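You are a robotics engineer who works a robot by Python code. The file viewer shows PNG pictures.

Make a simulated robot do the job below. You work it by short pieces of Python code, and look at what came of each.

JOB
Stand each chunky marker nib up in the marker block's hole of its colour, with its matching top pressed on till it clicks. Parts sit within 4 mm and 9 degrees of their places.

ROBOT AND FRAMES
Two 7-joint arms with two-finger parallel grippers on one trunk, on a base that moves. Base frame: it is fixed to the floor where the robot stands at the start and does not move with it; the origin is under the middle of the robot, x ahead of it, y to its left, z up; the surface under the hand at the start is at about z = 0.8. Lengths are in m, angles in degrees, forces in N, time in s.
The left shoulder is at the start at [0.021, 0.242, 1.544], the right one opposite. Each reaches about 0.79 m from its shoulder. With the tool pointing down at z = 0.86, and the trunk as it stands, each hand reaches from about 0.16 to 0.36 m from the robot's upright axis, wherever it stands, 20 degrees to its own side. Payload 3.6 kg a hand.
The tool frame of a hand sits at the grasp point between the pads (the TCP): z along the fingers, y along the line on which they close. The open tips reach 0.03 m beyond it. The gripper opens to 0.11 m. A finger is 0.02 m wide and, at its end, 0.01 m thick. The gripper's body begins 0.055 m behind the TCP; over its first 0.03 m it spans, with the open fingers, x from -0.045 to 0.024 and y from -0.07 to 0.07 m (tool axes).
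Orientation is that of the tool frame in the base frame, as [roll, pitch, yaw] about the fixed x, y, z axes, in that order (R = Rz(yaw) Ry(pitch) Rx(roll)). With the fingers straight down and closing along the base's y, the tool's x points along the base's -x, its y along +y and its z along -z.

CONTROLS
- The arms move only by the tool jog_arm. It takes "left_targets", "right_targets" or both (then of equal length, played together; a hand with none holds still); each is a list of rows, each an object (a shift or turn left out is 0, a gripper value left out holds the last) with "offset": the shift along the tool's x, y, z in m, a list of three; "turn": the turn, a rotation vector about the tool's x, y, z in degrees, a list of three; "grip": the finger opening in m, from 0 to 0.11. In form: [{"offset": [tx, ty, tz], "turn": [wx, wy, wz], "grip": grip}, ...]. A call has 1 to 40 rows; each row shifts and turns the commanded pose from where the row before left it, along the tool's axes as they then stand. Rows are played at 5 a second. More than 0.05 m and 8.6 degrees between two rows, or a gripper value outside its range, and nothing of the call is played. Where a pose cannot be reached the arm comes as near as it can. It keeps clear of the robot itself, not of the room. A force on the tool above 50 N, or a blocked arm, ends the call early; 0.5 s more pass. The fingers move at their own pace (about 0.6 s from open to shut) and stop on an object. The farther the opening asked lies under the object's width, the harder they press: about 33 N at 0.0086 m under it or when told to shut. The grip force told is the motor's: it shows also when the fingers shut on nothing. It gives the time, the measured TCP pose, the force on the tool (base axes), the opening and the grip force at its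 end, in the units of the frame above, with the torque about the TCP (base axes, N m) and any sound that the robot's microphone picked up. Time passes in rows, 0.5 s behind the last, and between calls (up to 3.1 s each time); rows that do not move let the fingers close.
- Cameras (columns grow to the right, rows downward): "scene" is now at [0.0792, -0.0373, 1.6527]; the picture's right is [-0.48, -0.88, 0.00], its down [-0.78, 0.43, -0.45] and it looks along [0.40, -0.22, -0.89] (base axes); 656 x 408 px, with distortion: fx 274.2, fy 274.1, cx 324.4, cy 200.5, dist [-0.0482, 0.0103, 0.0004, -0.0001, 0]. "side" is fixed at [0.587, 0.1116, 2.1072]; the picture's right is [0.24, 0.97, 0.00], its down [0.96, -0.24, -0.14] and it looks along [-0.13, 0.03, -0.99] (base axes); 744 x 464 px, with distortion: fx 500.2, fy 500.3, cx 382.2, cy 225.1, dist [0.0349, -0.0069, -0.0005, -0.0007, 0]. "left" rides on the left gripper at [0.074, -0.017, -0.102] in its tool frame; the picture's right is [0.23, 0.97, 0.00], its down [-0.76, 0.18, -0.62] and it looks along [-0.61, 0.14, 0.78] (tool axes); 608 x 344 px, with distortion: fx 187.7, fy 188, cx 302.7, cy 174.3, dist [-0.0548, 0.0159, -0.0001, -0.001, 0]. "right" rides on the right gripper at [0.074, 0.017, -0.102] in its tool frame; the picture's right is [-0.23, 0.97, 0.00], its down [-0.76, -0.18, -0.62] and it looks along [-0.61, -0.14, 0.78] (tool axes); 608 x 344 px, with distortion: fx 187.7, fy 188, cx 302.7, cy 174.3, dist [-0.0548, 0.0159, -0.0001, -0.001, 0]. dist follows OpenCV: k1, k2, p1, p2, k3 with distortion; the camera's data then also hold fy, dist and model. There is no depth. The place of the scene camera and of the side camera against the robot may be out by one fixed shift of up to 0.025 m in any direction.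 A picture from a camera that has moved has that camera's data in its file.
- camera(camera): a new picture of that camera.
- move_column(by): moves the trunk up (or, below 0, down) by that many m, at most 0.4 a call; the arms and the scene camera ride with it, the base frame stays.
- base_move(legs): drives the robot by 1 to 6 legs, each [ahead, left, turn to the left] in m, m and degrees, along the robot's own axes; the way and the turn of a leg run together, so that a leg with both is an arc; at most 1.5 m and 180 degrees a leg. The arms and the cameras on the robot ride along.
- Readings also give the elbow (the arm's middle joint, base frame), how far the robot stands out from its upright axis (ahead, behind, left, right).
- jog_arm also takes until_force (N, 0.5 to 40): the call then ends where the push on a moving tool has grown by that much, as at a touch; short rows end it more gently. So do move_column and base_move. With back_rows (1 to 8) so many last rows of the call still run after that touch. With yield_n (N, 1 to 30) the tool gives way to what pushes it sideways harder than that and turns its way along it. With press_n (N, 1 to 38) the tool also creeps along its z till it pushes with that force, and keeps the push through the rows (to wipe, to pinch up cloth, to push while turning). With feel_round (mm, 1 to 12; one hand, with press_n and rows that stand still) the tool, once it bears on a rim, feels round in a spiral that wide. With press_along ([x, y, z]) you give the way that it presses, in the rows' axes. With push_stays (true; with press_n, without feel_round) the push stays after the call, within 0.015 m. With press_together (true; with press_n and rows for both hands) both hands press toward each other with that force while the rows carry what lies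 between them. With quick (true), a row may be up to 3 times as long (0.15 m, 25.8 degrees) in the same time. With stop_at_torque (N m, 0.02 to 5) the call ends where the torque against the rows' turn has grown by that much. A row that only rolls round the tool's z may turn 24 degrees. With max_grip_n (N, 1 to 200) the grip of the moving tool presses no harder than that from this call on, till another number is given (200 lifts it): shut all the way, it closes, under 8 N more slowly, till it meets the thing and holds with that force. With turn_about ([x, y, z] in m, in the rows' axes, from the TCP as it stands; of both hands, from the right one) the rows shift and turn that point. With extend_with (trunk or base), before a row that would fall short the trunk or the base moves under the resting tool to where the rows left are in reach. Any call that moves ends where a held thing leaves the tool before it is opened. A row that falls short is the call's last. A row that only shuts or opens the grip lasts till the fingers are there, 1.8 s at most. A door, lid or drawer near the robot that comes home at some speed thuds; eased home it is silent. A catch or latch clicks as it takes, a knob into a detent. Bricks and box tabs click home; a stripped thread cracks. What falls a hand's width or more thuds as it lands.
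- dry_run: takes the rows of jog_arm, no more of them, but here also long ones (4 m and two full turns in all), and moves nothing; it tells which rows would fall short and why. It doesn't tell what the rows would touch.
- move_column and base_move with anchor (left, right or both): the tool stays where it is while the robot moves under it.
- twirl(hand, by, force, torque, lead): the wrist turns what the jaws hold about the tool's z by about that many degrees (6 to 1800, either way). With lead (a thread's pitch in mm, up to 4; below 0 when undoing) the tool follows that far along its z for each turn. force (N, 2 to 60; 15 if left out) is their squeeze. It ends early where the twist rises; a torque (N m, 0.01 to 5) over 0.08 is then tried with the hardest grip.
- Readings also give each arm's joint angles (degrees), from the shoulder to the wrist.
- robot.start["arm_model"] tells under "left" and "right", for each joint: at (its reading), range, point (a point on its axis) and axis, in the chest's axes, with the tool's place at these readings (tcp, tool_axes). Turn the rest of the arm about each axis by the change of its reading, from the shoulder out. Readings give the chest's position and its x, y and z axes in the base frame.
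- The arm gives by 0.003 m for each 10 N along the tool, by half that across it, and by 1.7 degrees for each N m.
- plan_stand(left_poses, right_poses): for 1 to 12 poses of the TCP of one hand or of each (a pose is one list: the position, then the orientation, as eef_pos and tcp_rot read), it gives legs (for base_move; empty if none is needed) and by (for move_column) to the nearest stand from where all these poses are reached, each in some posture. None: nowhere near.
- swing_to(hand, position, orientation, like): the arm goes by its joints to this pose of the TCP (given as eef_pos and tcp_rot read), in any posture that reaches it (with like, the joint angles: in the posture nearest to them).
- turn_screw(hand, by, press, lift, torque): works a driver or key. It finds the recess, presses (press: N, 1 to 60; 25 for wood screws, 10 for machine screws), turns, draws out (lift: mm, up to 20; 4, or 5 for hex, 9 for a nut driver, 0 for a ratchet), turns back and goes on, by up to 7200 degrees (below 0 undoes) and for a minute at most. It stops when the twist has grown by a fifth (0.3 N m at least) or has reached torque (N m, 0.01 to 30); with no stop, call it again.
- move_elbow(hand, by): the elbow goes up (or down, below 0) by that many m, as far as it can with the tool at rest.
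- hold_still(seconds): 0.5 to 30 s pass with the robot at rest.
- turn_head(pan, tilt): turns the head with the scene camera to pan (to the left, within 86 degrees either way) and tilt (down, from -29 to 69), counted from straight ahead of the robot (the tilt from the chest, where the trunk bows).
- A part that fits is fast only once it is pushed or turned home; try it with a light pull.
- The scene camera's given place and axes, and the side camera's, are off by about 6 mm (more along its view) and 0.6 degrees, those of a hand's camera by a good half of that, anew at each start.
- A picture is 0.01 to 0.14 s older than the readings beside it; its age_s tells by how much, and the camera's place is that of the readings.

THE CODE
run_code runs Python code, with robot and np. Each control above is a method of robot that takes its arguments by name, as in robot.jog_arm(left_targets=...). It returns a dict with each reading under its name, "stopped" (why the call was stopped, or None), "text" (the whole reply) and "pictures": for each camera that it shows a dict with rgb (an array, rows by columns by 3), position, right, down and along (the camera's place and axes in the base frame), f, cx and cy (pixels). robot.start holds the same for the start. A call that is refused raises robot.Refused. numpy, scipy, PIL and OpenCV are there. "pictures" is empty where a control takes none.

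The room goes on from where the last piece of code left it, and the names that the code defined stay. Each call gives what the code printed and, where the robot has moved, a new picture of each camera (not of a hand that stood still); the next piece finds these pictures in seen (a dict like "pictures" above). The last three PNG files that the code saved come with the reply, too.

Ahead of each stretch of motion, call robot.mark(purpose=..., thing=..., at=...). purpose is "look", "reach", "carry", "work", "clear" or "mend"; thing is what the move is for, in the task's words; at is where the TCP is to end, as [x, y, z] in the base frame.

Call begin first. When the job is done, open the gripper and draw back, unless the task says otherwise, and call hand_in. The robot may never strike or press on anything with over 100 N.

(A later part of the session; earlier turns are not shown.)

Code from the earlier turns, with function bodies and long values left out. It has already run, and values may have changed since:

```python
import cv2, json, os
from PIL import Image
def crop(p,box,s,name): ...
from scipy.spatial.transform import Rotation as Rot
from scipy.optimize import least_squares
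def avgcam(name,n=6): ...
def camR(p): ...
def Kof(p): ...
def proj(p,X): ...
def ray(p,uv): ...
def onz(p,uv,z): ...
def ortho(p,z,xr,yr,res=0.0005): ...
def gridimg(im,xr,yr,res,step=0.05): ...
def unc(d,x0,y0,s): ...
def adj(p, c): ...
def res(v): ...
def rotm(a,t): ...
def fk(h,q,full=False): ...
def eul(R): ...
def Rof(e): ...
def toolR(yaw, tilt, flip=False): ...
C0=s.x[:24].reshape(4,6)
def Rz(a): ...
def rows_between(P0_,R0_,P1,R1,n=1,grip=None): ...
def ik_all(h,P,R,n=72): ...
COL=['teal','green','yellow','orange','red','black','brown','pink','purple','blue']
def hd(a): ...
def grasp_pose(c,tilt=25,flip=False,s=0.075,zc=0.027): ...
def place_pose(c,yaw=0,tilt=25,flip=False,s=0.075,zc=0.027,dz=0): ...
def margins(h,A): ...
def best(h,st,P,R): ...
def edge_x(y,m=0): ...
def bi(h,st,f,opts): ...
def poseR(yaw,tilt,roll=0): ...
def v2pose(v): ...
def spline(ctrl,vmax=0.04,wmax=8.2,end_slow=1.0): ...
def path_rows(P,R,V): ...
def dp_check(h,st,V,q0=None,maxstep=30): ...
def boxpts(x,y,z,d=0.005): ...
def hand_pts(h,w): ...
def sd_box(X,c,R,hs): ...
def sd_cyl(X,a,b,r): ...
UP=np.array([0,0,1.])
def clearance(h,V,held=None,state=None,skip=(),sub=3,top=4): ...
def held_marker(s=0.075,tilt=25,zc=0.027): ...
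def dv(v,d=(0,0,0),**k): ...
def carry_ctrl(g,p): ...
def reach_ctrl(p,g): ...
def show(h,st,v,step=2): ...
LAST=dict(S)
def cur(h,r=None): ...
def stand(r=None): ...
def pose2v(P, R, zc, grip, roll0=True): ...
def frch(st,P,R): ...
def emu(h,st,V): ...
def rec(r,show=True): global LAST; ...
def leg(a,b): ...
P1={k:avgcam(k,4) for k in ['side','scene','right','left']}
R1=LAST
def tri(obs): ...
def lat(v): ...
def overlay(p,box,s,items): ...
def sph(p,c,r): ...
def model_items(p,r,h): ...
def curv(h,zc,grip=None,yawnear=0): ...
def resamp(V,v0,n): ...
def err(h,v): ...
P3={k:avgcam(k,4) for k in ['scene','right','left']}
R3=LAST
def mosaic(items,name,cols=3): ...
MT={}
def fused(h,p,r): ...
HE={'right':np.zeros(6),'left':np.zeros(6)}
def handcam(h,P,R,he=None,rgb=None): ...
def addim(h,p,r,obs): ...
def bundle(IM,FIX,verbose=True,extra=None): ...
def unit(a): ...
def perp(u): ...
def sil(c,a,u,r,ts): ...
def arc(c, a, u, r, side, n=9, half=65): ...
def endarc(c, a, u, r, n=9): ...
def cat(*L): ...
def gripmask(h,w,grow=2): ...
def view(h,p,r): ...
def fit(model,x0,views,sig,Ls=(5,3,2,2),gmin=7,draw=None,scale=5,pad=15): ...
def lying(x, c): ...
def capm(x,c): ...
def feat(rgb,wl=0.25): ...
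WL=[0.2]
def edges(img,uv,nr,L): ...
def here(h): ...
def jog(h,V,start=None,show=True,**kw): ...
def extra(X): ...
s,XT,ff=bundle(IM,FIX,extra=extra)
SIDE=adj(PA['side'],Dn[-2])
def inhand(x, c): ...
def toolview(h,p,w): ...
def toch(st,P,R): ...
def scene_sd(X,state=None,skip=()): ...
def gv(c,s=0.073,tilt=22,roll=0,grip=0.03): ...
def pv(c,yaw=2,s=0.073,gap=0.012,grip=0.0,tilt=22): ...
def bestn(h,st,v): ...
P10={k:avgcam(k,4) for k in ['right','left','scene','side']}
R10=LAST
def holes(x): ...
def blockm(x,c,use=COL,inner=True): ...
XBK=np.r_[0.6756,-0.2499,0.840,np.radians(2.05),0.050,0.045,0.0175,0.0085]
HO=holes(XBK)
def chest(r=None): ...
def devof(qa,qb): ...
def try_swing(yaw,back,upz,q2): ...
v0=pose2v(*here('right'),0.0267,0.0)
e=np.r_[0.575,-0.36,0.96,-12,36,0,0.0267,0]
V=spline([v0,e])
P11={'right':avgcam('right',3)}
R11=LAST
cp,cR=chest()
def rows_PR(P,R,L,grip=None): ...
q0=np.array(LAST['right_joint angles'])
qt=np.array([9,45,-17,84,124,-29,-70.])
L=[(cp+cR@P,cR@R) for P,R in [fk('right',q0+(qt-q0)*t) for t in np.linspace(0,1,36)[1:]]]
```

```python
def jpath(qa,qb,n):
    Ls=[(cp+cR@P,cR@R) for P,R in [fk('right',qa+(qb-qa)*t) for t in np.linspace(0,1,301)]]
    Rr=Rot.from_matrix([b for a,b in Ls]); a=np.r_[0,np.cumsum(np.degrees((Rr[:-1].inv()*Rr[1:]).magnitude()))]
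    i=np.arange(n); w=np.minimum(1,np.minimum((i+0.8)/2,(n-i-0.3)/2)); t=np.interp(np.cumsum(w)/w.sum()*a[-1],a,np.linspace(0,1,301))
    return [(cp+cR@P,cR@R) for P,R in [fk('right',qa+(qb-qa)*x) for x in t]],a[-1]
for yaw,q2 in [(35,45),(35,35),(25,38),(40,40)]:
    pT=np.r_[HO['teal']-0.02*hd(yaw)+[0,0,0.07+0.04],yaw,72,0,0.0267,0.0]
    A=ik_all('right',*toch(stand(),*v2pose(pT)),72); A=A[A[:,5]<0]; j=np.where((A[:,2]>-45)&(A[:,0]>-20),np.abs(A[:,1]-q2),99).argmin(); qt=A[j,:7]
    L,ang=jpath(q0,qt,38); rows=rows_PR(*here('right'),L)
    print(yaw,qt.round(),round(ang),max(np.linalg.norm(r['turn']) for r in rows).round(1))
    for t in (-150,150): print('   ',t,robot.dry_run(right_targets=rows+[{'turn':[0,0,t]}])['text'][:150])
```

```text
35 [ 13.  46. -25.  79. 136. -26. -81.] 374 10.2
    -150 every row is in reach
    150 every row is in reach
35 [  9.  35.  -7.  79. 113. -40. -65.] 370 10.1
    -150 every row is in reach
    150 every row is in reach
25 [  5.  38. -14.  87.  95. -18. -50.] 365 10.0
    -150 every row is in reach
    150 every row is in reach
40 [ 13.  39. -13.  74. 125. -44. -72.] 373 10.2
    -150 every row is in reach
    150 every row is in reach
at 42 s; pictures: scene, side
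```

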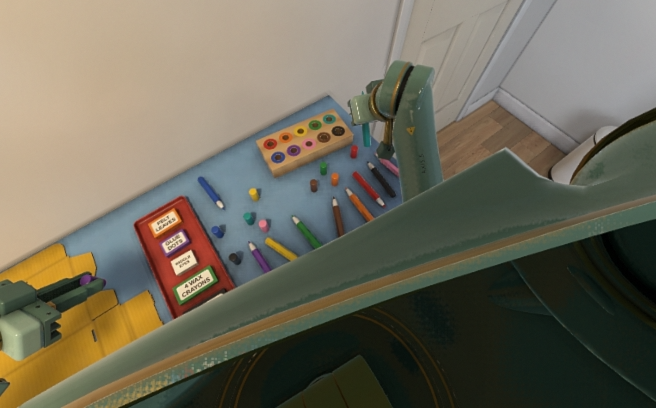

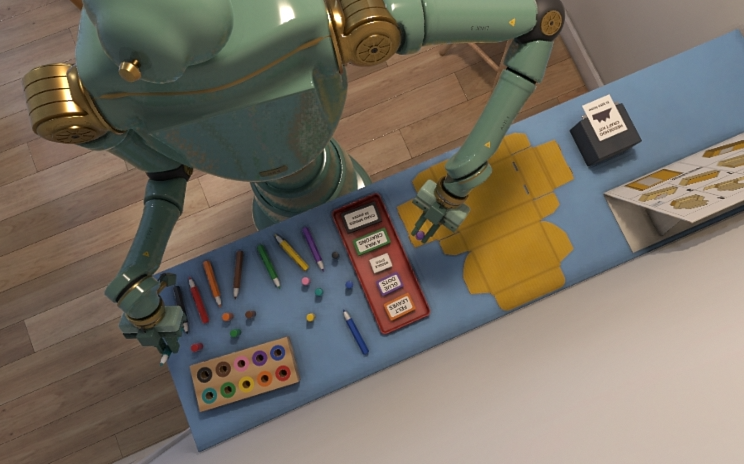

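```python
yaw=30; pT=np.r_[HO['teal']-0.015*hd(yaw)+[0,0,0.07+0.03],yaw,72,0,0.0267,0.0]
A=ik_all('right',*toch(stand(),*v2pose(pT)),72); A=A[A[:,5]<0]; j=np.where((A[:,2]>-45)&(A[:,0]>-20),np.abs(A[:,1]-30),99).argmin(); qt=A[j,:7]; print(qt.round())
L,ang=jpath(q0,qt,36); Pn,Rn=here('right'); Pe,Re=v2pose(pT); d0=Pn-(cp+cR@fk('right',q0)[0]); d1=Pe-L[-1][0]
L=[(P+d0+(d1-d0)*(i+1)/len(L),R) for i,(P,R) in enumerate(L)]; L[-1]=(Pe,Re)
cl=clearance('right',[pose2v(P,R,0.0267,0.017) for P,R in L],held_marker(0.07,18),sub=1,top=3); print(cl,ang)
rows=rows_PR(Pn,Rn,L,0.0); d=robot.dry_run(right_targets=rows)['text']; print(d)
if d.startswith('every') and cl[0][2]>20:
    robot.mark(purpose='carry',thing='teal marker',at=[float(a) for a in Pe])
    r=rec(robot.jog_arm(right_targets=rows,quick=True)); print(err('right',pT))
```

```text
[  7.  30.  -3.  81. 103. -36. -61.]
[('held', 'block', np.float64(29.9), 35.0), ('cam', 'Cred', np.float64(60.6), 34.0), ('held', 'wall', np.float64(62.7), 25.0)] 367.5466819588394
every row is in reach
t 49.6 stopped: None base [0.1254, -0.0488, 2.4] chest [0.1398, -0.0445, 1.3301]
  left [0.4563, 0.2477, 0.9779] [179.9, 41.9, 129.4] F [0.0, -0.1, -0.4] w 0.0178 22.8 q [18.1, 80.0, -54.7, 122.3, 76.5, -26.3, -9.3]
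  right [0.669, -0.3595, 0.9466] [-179.5, 72.1, -149.5] F [-0.2, 0.8, -0.3] w 0.0166 13.0 q [36.4, 57.3, -70.7, 78.7, 47.1, 19.0, 6.6]
  >> right joints allow a turn about the tool's z of: [180.0, -270.0]
('err mm', array([ 0.2, -0.4, -1.7]), 'deg', array([-0.08, -0.16,  0.02]))
at 50 s; pictures: scene, right, side
```

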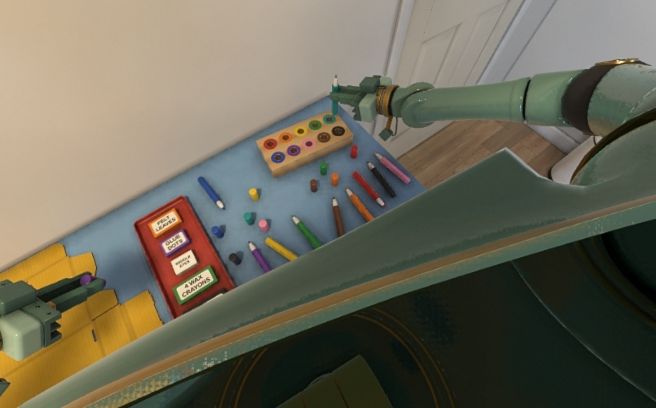

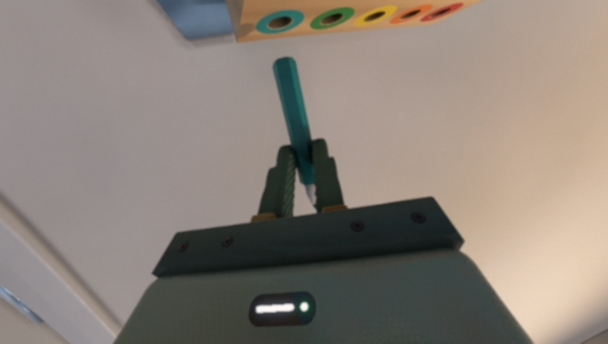

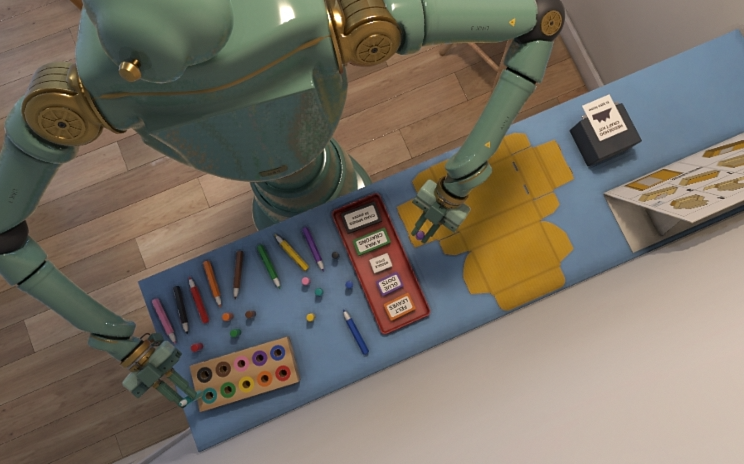

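```python
P12={k:avgcam(k,4) for k in ['right','scene']}; R12=LAST
covB=np.linalg.pinv(s.jac.T@s.jac); HE0={h:HE[h].copy() for h in HE}; HEW={'right':np.linalg.cholesky(np.linalg.inv(covB[:6,:6])).T,'left':np.linalg.cholesky(np.linalg.inv(covB[6:12,6:12])).T}
def fit2(fun,x0,prior,scale,Ls=(3,2,1.5),gmin=5,sigpx=0.5,draw=None,dscale=5):
    x=np.array(x0,float)
    for L in Ls:
        M=[]
        for c,X,T in fun(x):
            uv=proj(c,X); tg=proj(c,X+1e-4*T)-uv; tg/=np.linalg.norm(tg,axis=1)[:,None]; nr=np.c_[tg[:,1],-tg[:,0]]
            H,W=c['rgb'].shape[:2]; ok=(uv[:,0]>3)&(uv[:,0]<W-4)&(uv[:,1]>2)&(uv[:,1]<H-4)&((X-c['position'])@c['along']>0.01)
            if c.get('mask') is not None: ok&=c['mask'][np.clip(uv[:,1],0,H-1).round().astype(int),np.clip(uv[:,0],0,W-1).round().astype(int)]==0
            off,g=edges(c['rgb'].astype(float),uv,nr,L); ok&=g>gmin; M.append((uv+off[:,None]*nr,nr,ok,np.minimum(1,g/20)))
        def data(x): return [(((proj(c,X)-m[0])*m[1]).sum(1)*m[3])[m[2]] for (c,X,T),m in zip(fun(x),M)]
        def f(x):
            e=np.concatenate(data(x))/0.4; return np.r_[np.sign(e)*np.sqrt(np.log1p(e*e))*0.4/sigpx,prior(x)]
        so=least_squares(f,x,x_scale=scale,max_nfev=25); x=so.x
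    info=dict(n=[len(d) for d in data(x)],med=[round(float(np.median(np.abs(d))),2) if len(d) else None for d in data(x)]); sd_=np.sqrt(np.diag(np.linalg.pinv(so.jac.T@so.jac)))
    if draw:
        ims=[]
        for (c,X,T),m in zip(fun(x),M):
            uv=proj(c,X); u=uv[m[2]]
            if not len(u): continue
            lo=np.floor(u.min(0)).astype(int)-8; hi=np.ceil(u.max(0)).astype(int)+8
            im=np.array(Image.fromarray(c['rgb']).crop((*lo,*hi)).resize(tuple((hi-lo)*dscale),Image.BICUBIC))
            for a,b,k in zip(uv,m[0],m[2]):
                if k: cv2.circle(im,tuple(((a-lo+.5)*dscale).astype(int)),1,(255,255,255),-1)
            ims.append(im)
        W=max(i.shape[1] for i in ims); Image.fromarray(np.vstack([np.pad(i,((0,0),(0,W-i.shape[1]),(0,0))) for i in ims])).save(draw)
    return x,sd_,info
def heldmask(c,held,grow=2):
    m=c['mask'].copy(); cv2.fillConvexPoly(m,cv2.convexHull(proj(c,c['P']+held@c['R'].T).round().astype(np.int32)),1); return cv2.dilate(m,np.ones((2*grow+1,)*2,np.uint8))
BV=[]
for p,r in [(P10,R10),(P11,R11),(P12,R12)]:
    c=view('right',p['right'],r); c['mask']=heldmask(c,held_marker(0.07,18)); BV.append(c)
def calib(BV,draw=None):
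    def fun(x):
        out=[]; xb=np.r_[x[6:10],0.05,0.045,x[10],0.0085]
        for i,c in enumerate(BV):
            d=x[11+6*i:17+6*i]; q=handcam('right',c['P']+d[:3],Rot.from_rotvec(d[3:]).as_matrix()@c['R'],x[:6],c['rgb']); q['mask']=c['mask']
            out.append((q,*blockm(xb,q['position'],c.get('use',COL),False)))
        return out
    sg=np.tile([.0004]*3+[.0007]*3,len(BV))
    prior=lambda x:np.r_[HEW['right']@(x[:6]-HE0['right'])/1.5,(x[8]-0.84)/0.001,x[11:]/sg]
    return fit2(fun,np.r_[HE['right'],XBK[:4],0.0175,np.zeros(6*len(BV))],prior,0.001,draw=draw,dscale=4)
xc,sdc,info=calib(BV,'a.png'); print(info,'\nHE',(xc[:3]*1000).round(1),np.degrees(xc[3:6]).round(2),'block',xc[6:11],np.degrees(xc[9]),sdc[6:10],'\n',(xc[11:].reshape(-1,6)*1000).round(1))
for c in BV:
    xx,info=fit(lambda x,cc:blockm(x,cc,COL,False),XBK,[c],[.01,.01,.00001,.05,.00001,.00001,.001,.001],Ls=(3,2,1.5),gmin=5); print(holes(xx)['teal'],np.degrees(xx[3]),info['med'])
xi,info=fit(inhand,[0,0.0267,np.radians(18),0,0.07,0.0082],[toolview('right',P12['right'],0.0168)],[.003,.0002,.002,.05,.01,.001],Ls=(3,2,2),gmin=5); print(xi,np.degrees(xi[2:4]),info)
```

```text
{'n': [214, 234, 120], 'med': [0.19, 0.2, 0.19]} 
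HE [ 7.4  3.3 -2.8] [ 0.8  -0.22  0.05] block [ 0.6753 -0.2493  0.8406  0.0413  0.0175] 2.365493873170813 [0.0005 0.0004 0.0004 0.0022] 
 [[-0.   0.5  0.2  0.1 -0.2  0.5]
 [-0.1 -0.2 -0.5 -0.3  0.4 -0.1]
 [ 0.1 -0.2  0.2  0.7  0.  -0.2]]
[ 0.7038 -0.3388  0.84  ] 1.9965245749432305 0.17
[ 0.7059 -0.338   0.84  ] 2.3253587275717513 0.2
[ 0.706  -0.3368  0.84  ] 2.990943450204975 0.15
[-0.      0.0267  0.3142 -0.0004  0.0694  0.0078] [18.0005 -0.0227] {'n': 45, 'med': 0.08, 'sd': array([0.0002, 0.0002, 0.002 , 0.0043, 0.0002, 0.0001])}
at 50 s; pictures: a.png
```

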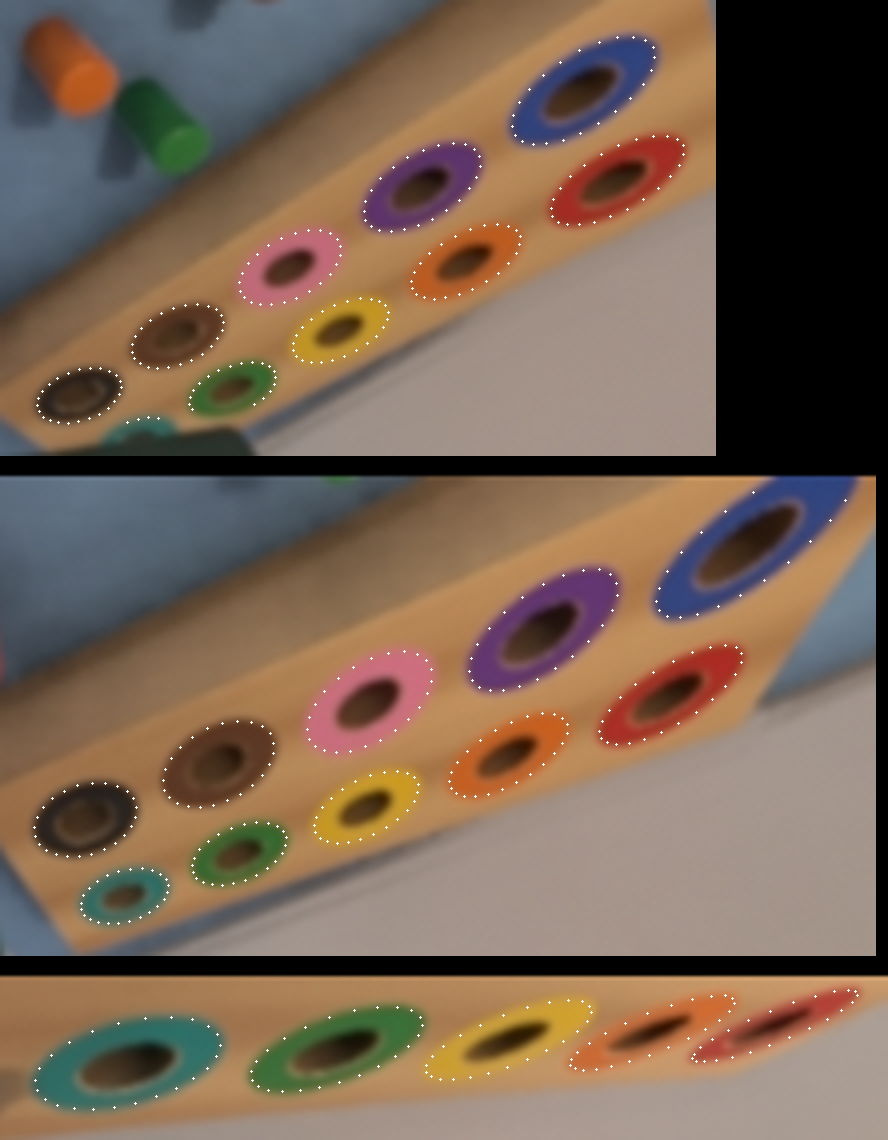

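```python
HE['right']=xc[:6].copy(); XBK[:4]=xc[6:10]; HO=holes(XBK)
xi,info=fit(inhand,[0,0.0267,np.radians(18),0,0.07,0.0082],[toolview('right',P12['right'],0.0168)],[.003,.0002,.002,.05,.01,.001],Ls=(3,2,2),gmin=5); print(xi,np.degrees(xi[2:4]),info)
pT=np.r_[HO['teal']+[0,0,xi[4]+0.003],30,72,0,0.0267,0.0]; v0=pose2v(*here('right'),0.0267,0.0)
robot.mark(purpose='carry',thing='teal marker',at=[float(a) for a in v2pose(dv(pT,(0,0,-0.035)))[0]])
r=jog('right',np.vstack([spline([v0,dv(pT,(0,0,0.012)),pT],vmax=0.012),pT]))
P13={k:avgcam(k,5) for k in ['right','scene','side']}; R13=LAST
mosaic([(P13['right'],(230,10,350,110),5),(P13['scene'],(310,85,370,135),10),(P13['side'],(175,370,235,420),10)],'a.png',3)
```

```text
[ 0.      0.0267  0.3142 -0.0014  0.07    0.0078] [18.0003 -0.0809] {'n': 46, 'med': 0.09, 'sd': array([0.0002, 0.0002, 0.002 , 0.0042, 0.0002, 0.0001])}
t 51.2 stop: None | P [ 0.6828 -0.3499  0.9228] err [0.8 1.  1. ] [-0.2  0.7  0.1] F [0.6, -0.3, -0.5] w 0.0166 12.5 q [ 39  52 -74  72  44  21   9]
at 51 s; pictures: scene, right, side, a.png
```

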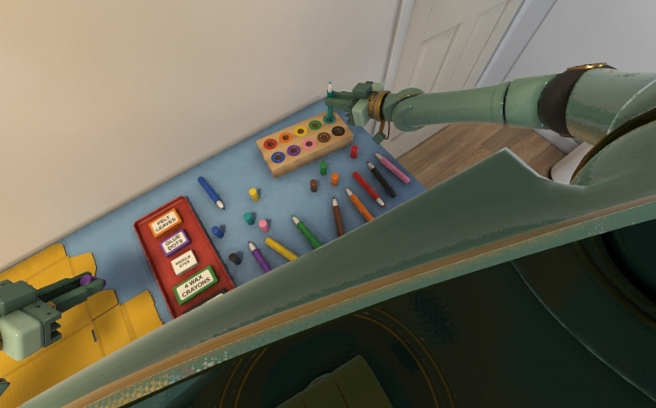

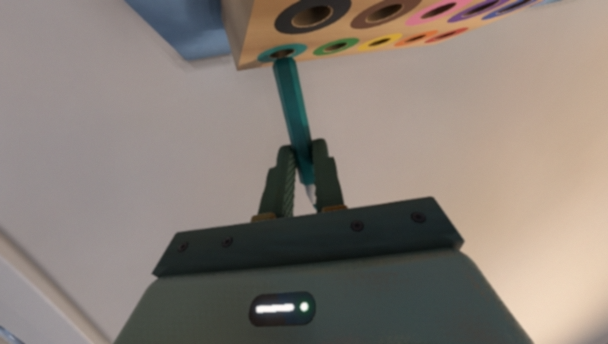

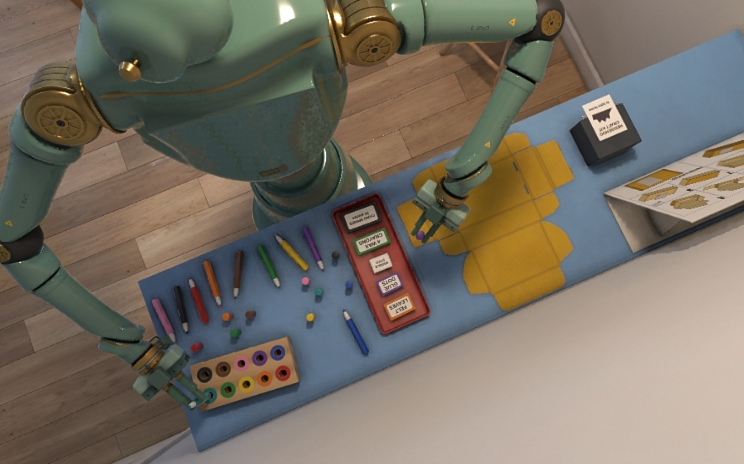

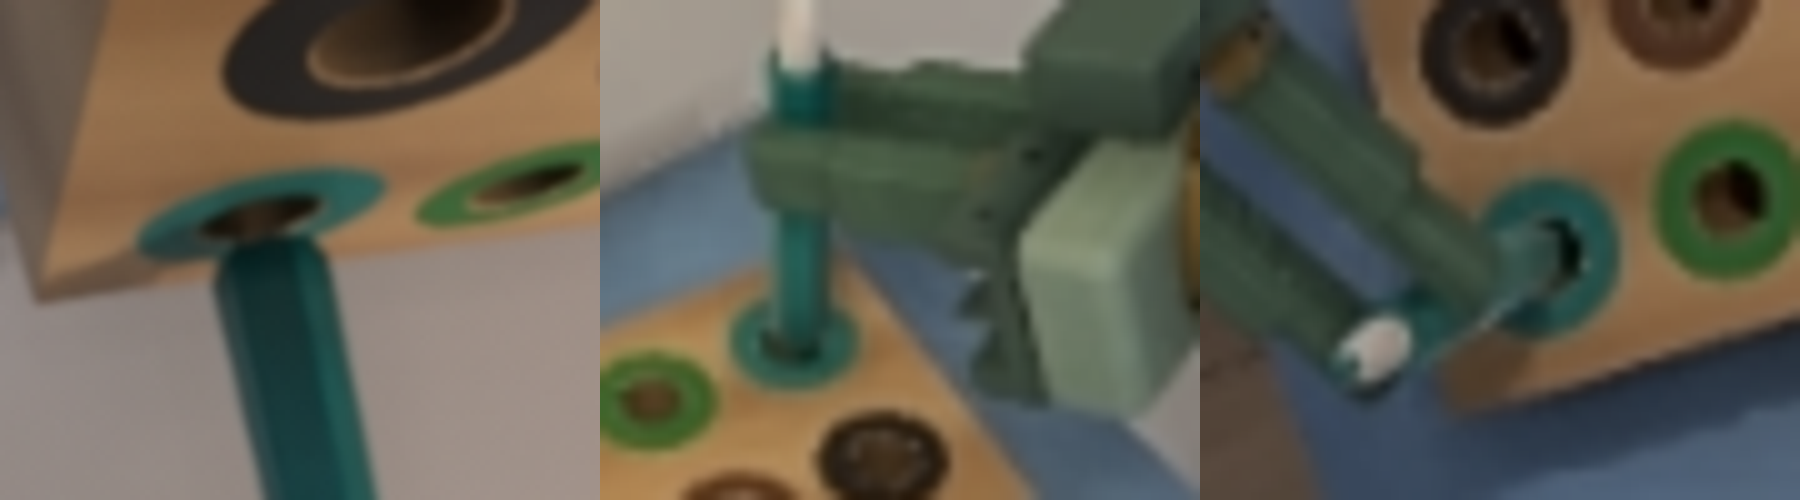

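```python
def register(c,use,sig=(0.01,0.001),Ls=(3,2,1.5)):
    def fun(x):
        q=adj(c,x); return [(q,*blockm(XBK,q['position'],use,False))]
    x,sd_,info=fit2(fun,np.zeros(6),lambda x:np.r_[x[:3]/sig[0],x[3:]/sig[1]],0.001,Ls=Ls); return adj(c,x),camR(c)@x[:3],info
def upright(x,c,ts,end=True):
    u=unit([x[3],x[4],1]); L=[sil(c,x[:3],u,x[5],ts)]
    if end: L.append(endarc(c,x[:3],-u,x[5]*0.95,7))
    return cat(*L)
c13=view('right',P13['right'],R13); m0=c13['mask']; c13['mask']=heldmask(c13,held_marker(0.07,18),1)
cr,d,info=register(c13,COL,(0.001,0.002)); print('hand',d*1000,info); cr['mask']=m0
SC=adj(P13['scene'],C0[1]); cs,d,info=register(SC,COL[1:]); print('scene',d*1000,info)
SV=dict(SIDE); SV['rgb']=P13['side']['rgb']; cd,d,info=register(SV,COL[1:]); print('side',d*1000,info)
P,R=c13['P'],c13['R']; n=R@np.array([-np.cos(xi[2]),0,-np.sin(xi[2])]); b=P+R@[0,0,0.0267]-xi[4]*n; print('by readings',(b-HO['teal'])*1000,n)
def fun(x):
    return [(cr,*upright(x,cr['position'],np.linspace(0.006,0.06,16))),(cs,*upright(np.r_[x[:5],x[6]],cs['position'],np.r_[np.linspace(0.025,0.04,8),np.linspace(0.103,0.108,4)],False))]
x0=np.r_[b,n[:2],0.0078,0.008]
x,sd_,info=fit2(fun,x0,lambda x:(x-x0)/[.005,.005,.003,.03,.03,.001,.001],0.001,draw='a.png',dscale=10); print((x[:3]-HO['teal'])*1000,np.degrees(x[3:5]),x[5:],sd_[:3]*1000,info)
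Image.fromarray(np.hstack([overlay(c,bx,12,[(np.array([x[:3],x[:3]+0.122*unit([x[3],x[4],1])]),(255,255,0),'line'),(np.array([b,b+0.122*n]),(255,0,0),'line'),(arc(c['position'],HO['teal'],UP,0.0175,0,24)[0],(255,255,255),'loop'),(arc(c['position'],x[:3],UP,0.008,0,24)[0],(255,255,0),'loop')]) for c,bx in [(cs,(310,75,350,130)),(cd,(180,370,225,425))]])).save('b.png')
```

```text
hand [-0.3882 -1.7013  1.4019] {'n': [198], 'med': [0.22]}
scene [ 2.2049 -3.1705 -6.8892] {'n': [216], 'med': [0.16]}
side [1.8556 0.6347 1.4999] {'n': [216], 'med': [0.18]}
by readings [-1.225   0.3872  3.9284] [0.0117 0.0022 0.9999]
[-2.291  -1.4149  5.328 ] [0.489  0.1923] [0.0077 0.0061] [0.8977 0.4021 0.1927] {'n': [37, 16], 'med': [0.09, 0.09]}
at 51 s; pictures: a.png, b.png
```

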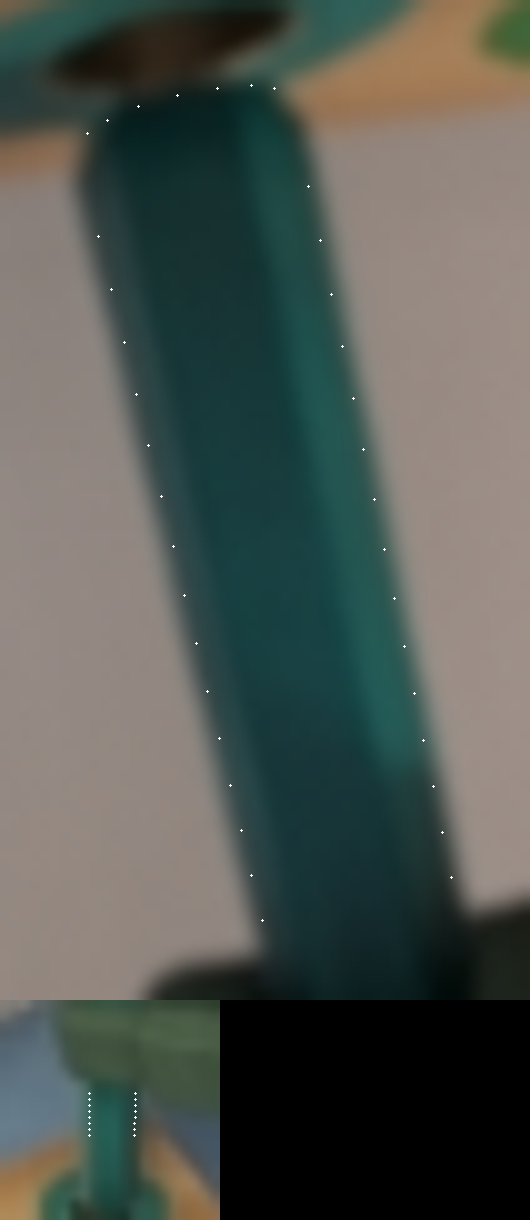

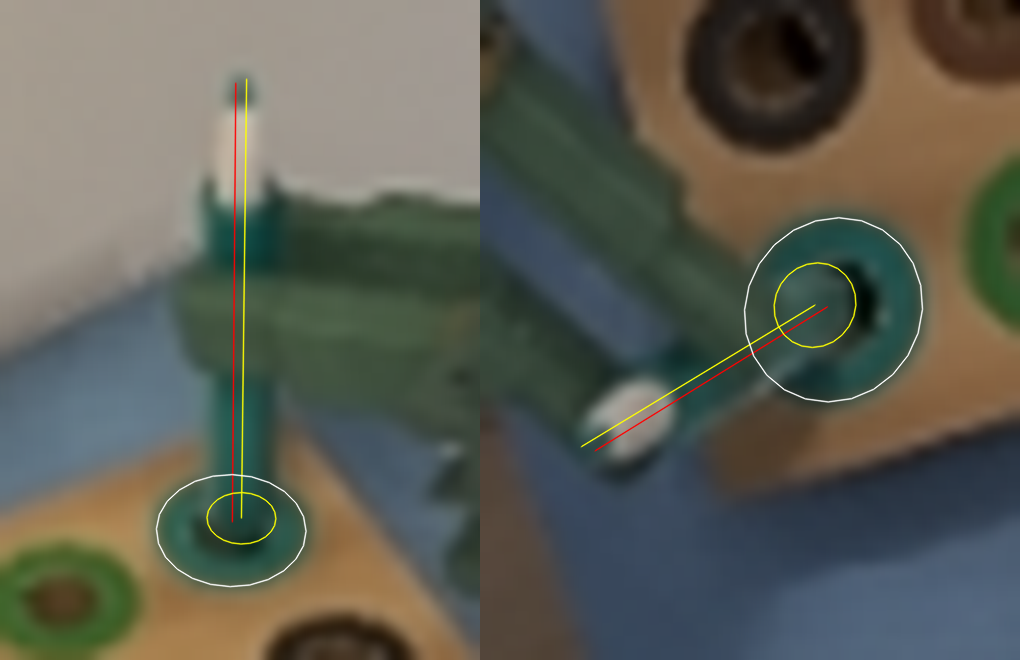

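```python
def shift_rows(h,ds,grip=None,R=None):
    R=here(h)[1] if R is None else R; rows=[]
    for d in ds:
        r={'offset':[float(a) for a in R.T@np.array(d,float)]}
        if grip is not None: r['grip']=grip
        rows.append(r)
    return rows
def brief(h,r):
    rec(r,False); P,R=here(h)
    print('t',r['clock'],'stop:',r['stopped'],'| P',P.round(4),'F',r[h+'_contact_force'],'M',r[h+'_moment'],'w',r[h+'_gripper_width'],r[h+'_gripper_force'],'q',np.round(r[h+'_joint angles']).astype(int))
    known=('clock','left_','right_','trunk travel','robot x','stands out','chest ','head pan','left joints allow','right joints allow','stopped in')
    for l in r['text'].split('\n'):
        if not l.startswith(known): print('  >>',l)
    return r
def butt_vs_hole(col,xi,use,h='right',n=3,placed=(),tilt=18):
    p=avgcam(h,n); c=view(h,p,LAST); c['mask']=heldmask(c,held_marker(xi[4],np.degrees(xi[2]),xi[1]),1)
    for k in placed:
        X=np.vstack([arc(c['position'],HO[k]+[0,0,z],UP,0.0095,0,12)[0] for z in (0,0.1)])
        if ((X-c['position'])@c['along']).min()>0.01: cv2.fillConvexPoly(c['mask'],cv2.convexHull(proj(c,X).round().astype(np.int32)),1)
    q,d,info=register(c,use,(0.001,0.0012)); R=camR(q)@camR(c).T@c['R']; P=q['position']-R@(MT[h][0]+HE[h][:3])
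    u=np.array([-np.cos(xi[2])*np.cos(xi[3]),np.sin(xi[3]),-np.sin(xi[2])*np.cos(xi[3])]); bt_=np.array([0,xi[0],xi[1]])-xi[4]*u
    e=P+R@bt_-HO[col]; e0=c['P']+c['R']@bt_-HO[col]
    print('foot-hole mm: seen',(e*1000).round(1),'read',(e0*1000).round(1),'lean',np.degrees((R@u)[:2]).round(2),info); return e,R@u,p
print(cur('right',R13)[0],P13['right']['position']-c13['R']@MT['right'][0],R13['pictures']['right']['position']-c13['R']@MT['right'][0])
e,n_,p=butt_vs_hole('teal',xi,COL)
r=brief('right',robot.jog_arm(right_targets=shift_rows('right',[(0.0012,0.001,-0.0015),(0.0006,0.0004,-0.0015),(0,0,0)],0.0),max_grip_n=28))
e,n_,p=butt_vs_hole('teal',xi,COL)
P14={'right':p,'scene':avgcam('scene',5),'side':avgcam('side',5)}; R14=LAST
mosaic([(P14['right'],(240,25,330,100),6.667),(P14['scene'],(310,85,370,135),10),(P14['side'],(175,370,235,420),10)],'a.png',3)
```

```text
Traceback (most recent call last):
  File "code54", line 25, in <module>
    print(cur('right',R13)[0],P13['right']['position']-c13['R']@MT['right'][0],R13['pictures']['right']['position']-c13['R']@MT['right'][0])
                                                                               ~~~~~~~~~~~~~~~^^^^^^^^^
KeyError: 'right'
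at 51 s; pictures: none, as the robot has not moved
```

```python
rr=robot.camera(camera='right'); print(rr.keys(), rr['pictures']['right']['age_s'])
print(cur('right',R13)[0],P13['right']['position']-c13['R']@MT['right'][0],eul(cur('right',R13)[1]),eul(camR(P13['right'])@MT['right'][1].T))
def here(h): return fused(h,robot.camera(camera=h)['pictures'][h],LAST)
e,n_,p=butt_vs_hole('teal',xi,COL)
r=brief('right',robot.jog_arm(right_targets=shift_rows('right',[(0.0012,0.001,-0.0015),(0.0006,0.0004,-0.0015),(0,0,0)],0.0),max_grip_n=28))
e,n_,p=butt_vs_hole('teal',xi,COL)
P14={'right':p,'scene':avgcam('scene',5),'side':avgcam('side',5)}; R14=LAST
mosaic([(P14['right'],(240,25,330,100),20/3),(P14['scene'],(310,85,370,135),10),(P14['side'],(175,370,235,420),10)],'a.png',3)
```

```text
dict_keys(['stopped', 'text', 'taken', 'pictures']) 0.118
[ 0.6828 -0.3499  0.9228] [ 0.6806 -0.3508  0.9233] [ 179.5   71.3 -150.4] [ 179.0882   71.4097 -150.7948]
foot-hole mm: seen [-1.7 -1.1  5.4] read [-1.3  0.5  3.9] lean [0.68 0.13] {'n': [198], 'med': [0.24]}
t 52.1 stop: None | P [ 0.684  -0.3497  0.9196] F [0.2, -0.2, 0.0] M [-0.01, 0.0, 0.0] w 0.0161 30.2 q [ 39  52 -75  70  43  22  10]
foot-hole mm: seen [ 0.9 -0.   1.3] read [1.  1.1 0.5] lean [0.67 0.14] {'n': [214], 'med': [0.24]}
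at 52 s; pictures: scene, right, side, a.png
```

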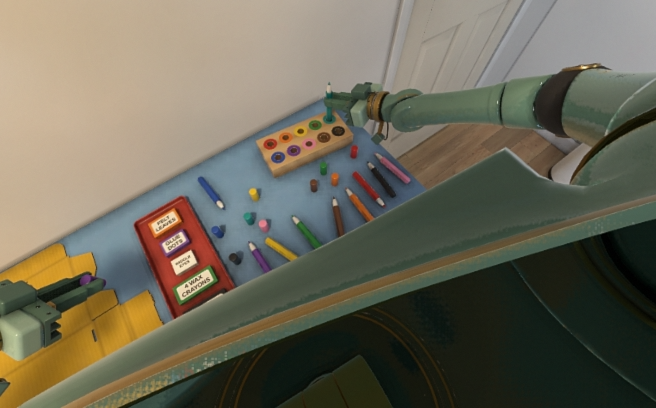

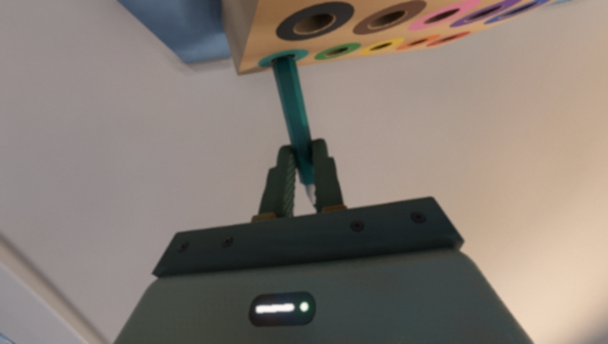

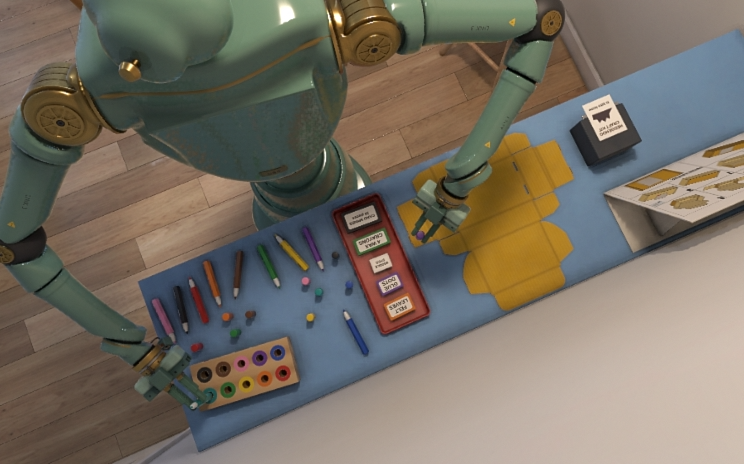

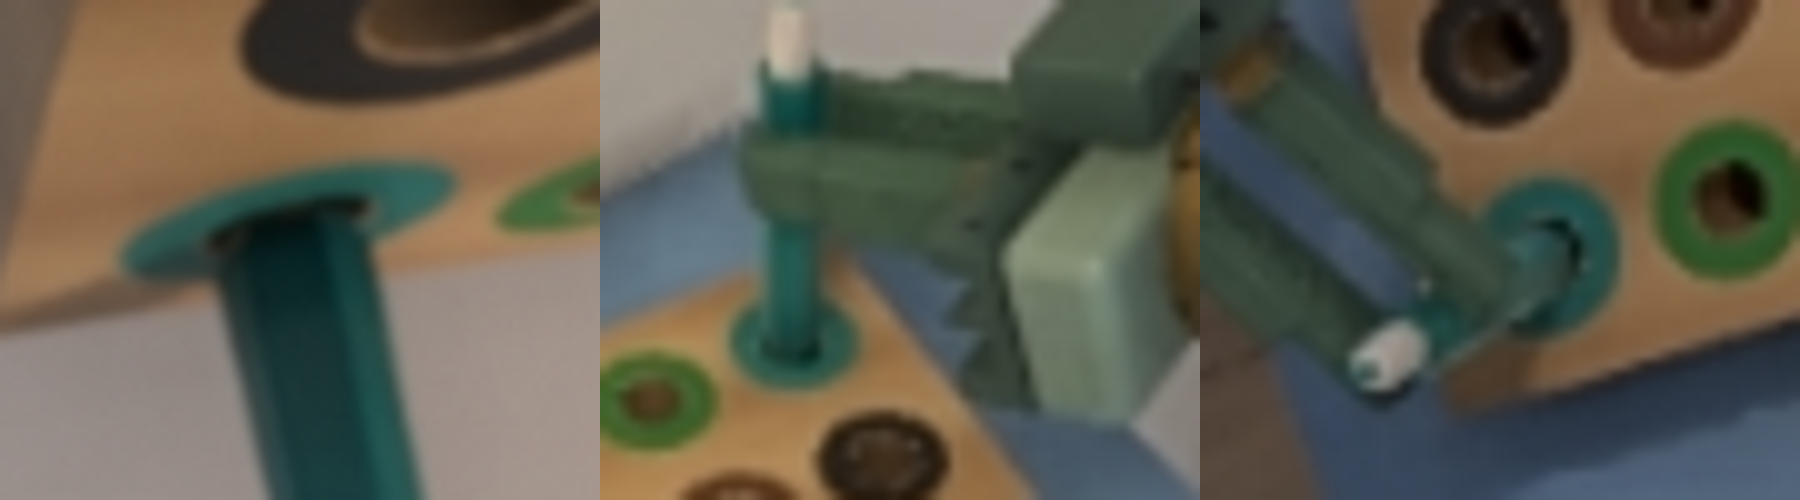

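```python
def cambox(h,r,a=0.013,back=0.026):
    c=handcam(h,*cur(h,r)); Rc=camR(c); k=np.array([[-a,-a],[a,-a],[a,a],[-a,a]])
    f=c['position']+np.c_[k,np.zeros(4)]@Rc.T; b=c['position']+np.c_[k,np.full(4,-back)]@Rc.T
    return [(f,(255,255,0),'loop'),(b,(255,0,0),'loop')]
ims=[]
for p,r,h in [(handcam('left',*cur('left',R3),rgb=P3['left']['rgb']),R3,'right'),(dict(SIDE,rgb=P1['side']['rgb']),R1,'left'),(dict(cs,rgb=P14['scene']['rgb']),R14,'right'),(dict(SIDE,rgb=P10['side']['rgb']),R10,'right')]:
    c=proj(p,handcam(h,*cur(h,r))['position'])[0].round().astype(int); ims.append(overlay(p,(c[0]-35,c[1]-30,c[0]+25,c[1]+30),6,cambox(h,r)))
Image.fromarray(np.hstack(ims)).save('a.png'); print(cambox('right',R14)[1][0])
```

```text
[[ 0.5514 -0.4106  0.8507]
 [ 0.5406 -0.3876  0.8563]
 [ 0.535  -0.3961  0.8802]
 [ 0.5457 -0.4191  0.8747]]
at 52 s; pictures: a.png
```

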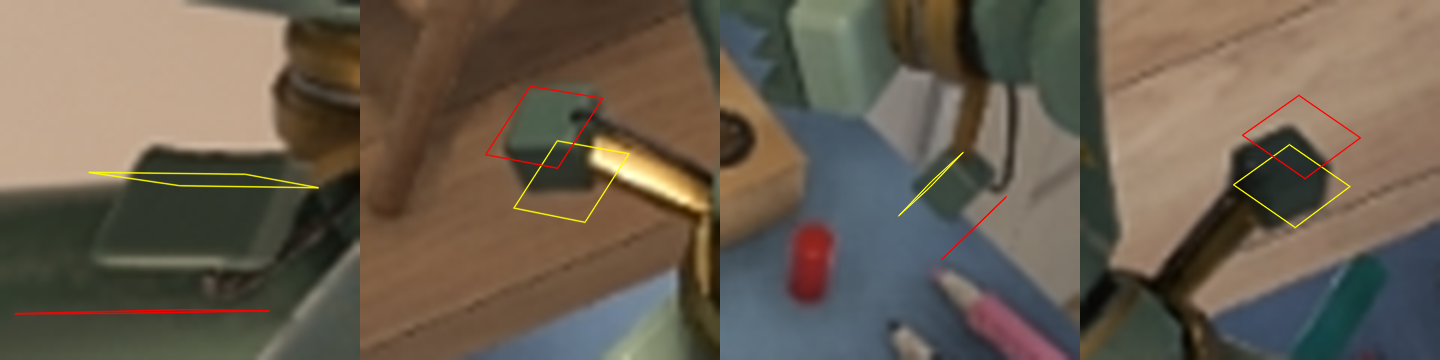

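```python
ds=[(-0.0005,0,-0.0008)]+[(0,0,-0.0012)]*3+[(0,0,-0.0045)]*4+[(0,0,-0.0015)]*11
z0=here('right')[0][2]
r=brief('right',robot.jog_arm(right_targets=shift_rows('right',ds,0.0),until_force=3.5))
print('went down',z0-here('right')[0][2])
P15={'right':avgcam('right',3),'scene':avgcam('scene',3)}; R15=LAST
mosaic([(P15['right'],(210,40,390,190),10/3),(P15['scene'],(300,80,420,180),5)],'a.png',2)
```

```text
t 53.7 stop: stopped in row 5 (right hand): the force on the tool changed by as much as was asked; the commanded pose now lies on the row's line, as far along as the tool got | P [ 0.6845 -0.3492  0.9175] F [-0.5, -0.4, -0.4] M [-0.02, 0.04, -0.02] w 0.0161 29.8 q [ 39  51 -75  70  43  22  10]
went down 0.0021584337111990592
at 54 s; pictures: scene, side, a.png
```

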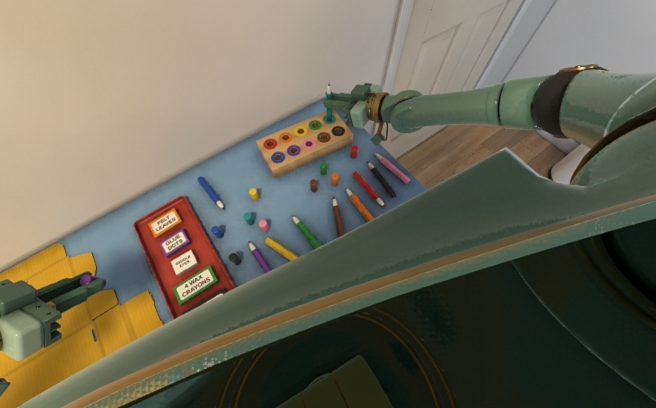

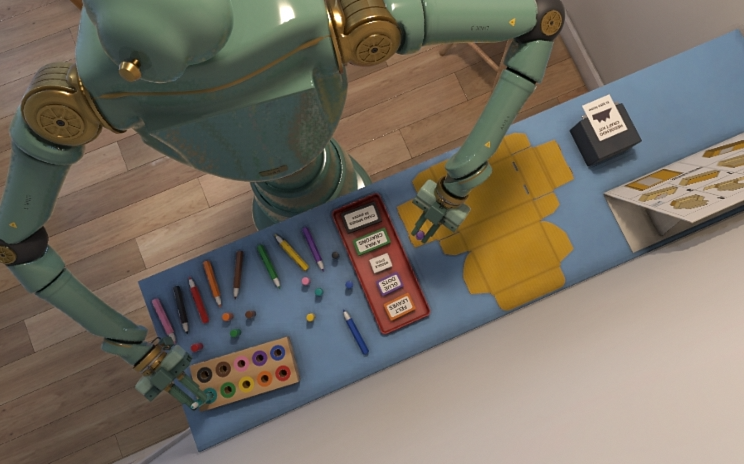

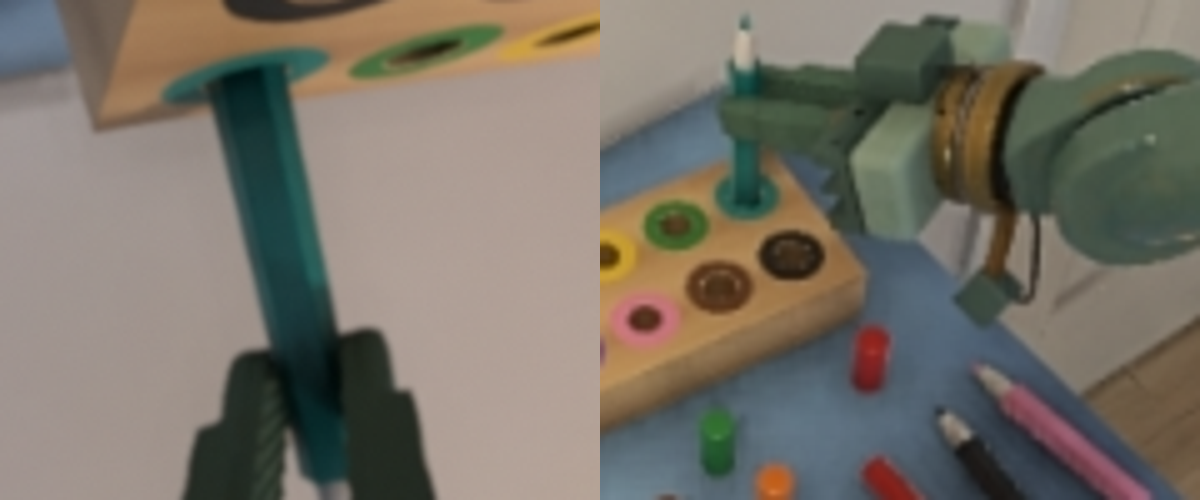

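```python
e,n_,p=butt_vs_hole('teal',xi,COL,n=6)
P15={'right':p,'scene':avgcam('scene',8),'side':avgcam('side',8)}
cs,d,info=register(adj(P15['scene'],C0[1]),COL[1:]); cd,d,info=register(dict(SIDE,rgb=P15['side']['rgb']),COL[1:])
c15=view('right',p,LAST); m0=c15['mask']; c15['mask']=heldmask(c15,held_marker(0.07,18),1); cr,d,info=register(c15,COL,(0.001,0.002)); cr['mask']=m0
def fun(x):
    return [(cr,*upright(x,cr['position'],np.linspace(0.006,0.06,16),False)),(cs,*upright(np.r_[x[:5],x[6]],cs['position'],np.r_[np.linspace(0.022,0.04,8)],False)),(cs,*upright(np.r_[x[:5],x[7]],cs['position'],np.linspace(0.1,0.108,5),False))]
x0=np.r_[HO['teal']+e,n_[:2],0.0078,0.008,0.0045]
x,sd_,info=fit2(fun,x0,lambda x:(x-x0)/[.005,.005,.0005,.03,.03,.001,.001,.001],0.001); print((x[:3]-HO['teal'])*1000,np.degrees(x[3:5]),x[5:],sd_[:3]*1000,info)
xx,info=fit(lambda x,c:arc(c,np.r_[x[:2],0.8405],UP,x[2],0,24),[*HO['black'][:2],0.0095],[BV[1]],[.002,.002,.002],Ls=(2,1.5)); 
WL[0]=None
for k in ['yellow','orange','pink']:
    xx,info=fit(lambda x,c:arc(c,np.r_[x[:2],0.8405],UP,x[2],0,24),[*HO[k][:2],0.0092],BV[:2],[.002,.002,.002],Ls=(2,1.5)); print(k,xx-np.r_[HO[k][:2],0])
WL[0]=0.2
it=lambda c:[(arc(c['position'],HO['teal'],UP,0.0092,0,24)[0],(255,255,255),'loop')]
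Image.fromarray(np.hstack([overlay(cr,(255,40,315,80),14,it(cr)),overlay(cs,(316,100,344,128),20,it(cs))])).save('a.png')
```

```text
foot-hole mm: seen [ 1.3  0.5 -1.8] read [ 1.4  1.6 -1.7] lean [0.73 0.12] {'n': [227], 'med': [0.25]}
[ 0.2846  0.0535 -1.77  ] [0.8664 0.2945] [0.0077 0.0065 0.0045] [0.8681 0.3836 0.5   ] {'n': [30, 16, 0], 'med': [0.06, 0.11, None]}
yellow [0.0006 0.0003 0.0085]
orange [-0.0002 -0.0005  0.0084]
pink [0.0006 0.0003 0.0087]
at 54 s; pictures: a.png
```

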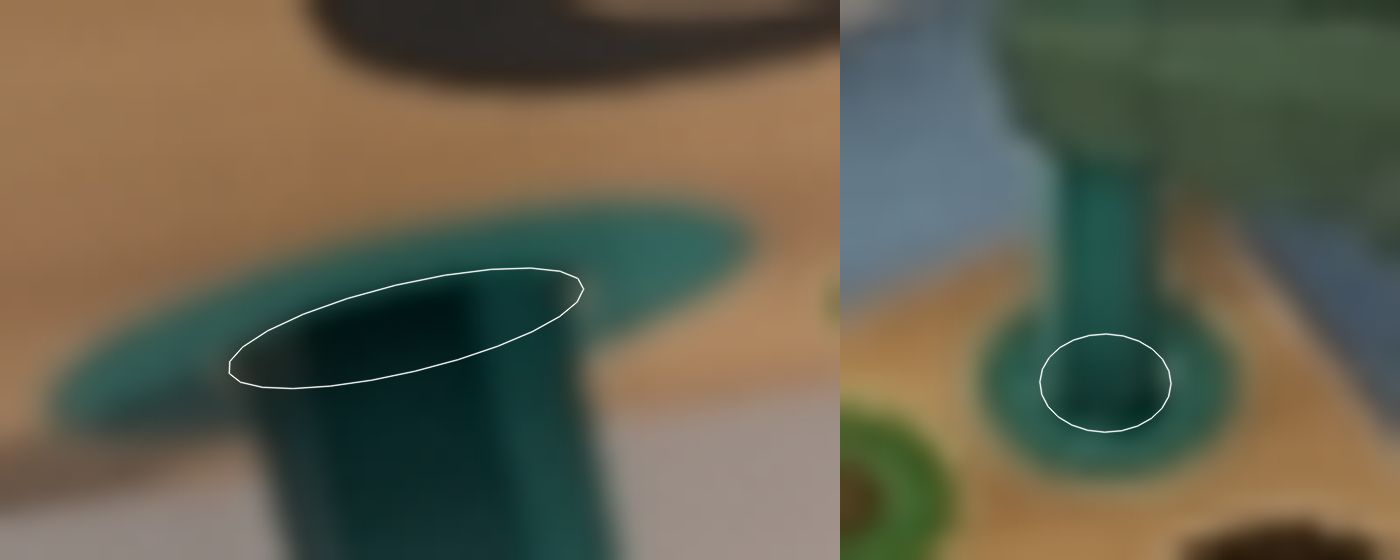

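```python
ds=[(-0.0006,-0.0002,-0.0004),(0,0,-0.0012),(0,0,-0.002),(0,0,-0.003)]+[(0,0,-0.004)]*3+[(0,0,-0.003)]+[(0,0,-0.0015)]*9
z0=here('right')[0][2]
r=brief('right',robot.jog_arm(right_targets=shift_rows('right',ds,0.0),until_force=5))
print('went down',z0-here('right')[0][2])
P16={'right':avgcam('right',3),'scene':avgcam('scene',3)}; R16=LAST
mosaic([(P16['right'],(210,40,390,190),10/3),(P16['scene'],(300,80,420,180),5)],'a.png',2)
```

```text
t 57.0 stop: stopped in row 14 (right hand): the force on the tool changed by as much as was asked; the commanded pose now lies on the row's line, as far along as the tool got | P [ 0.6833 -0.3509  0.8917] F [-0.8, -1.0, 2.2] M [-0.02, -0.06, 0.0] w 0.0161 30.4 q [ 39  47 -78  62  40  28  11]
went down 0.025730547375404478
at 57 s; pictures: scene, right, side, a.png
```

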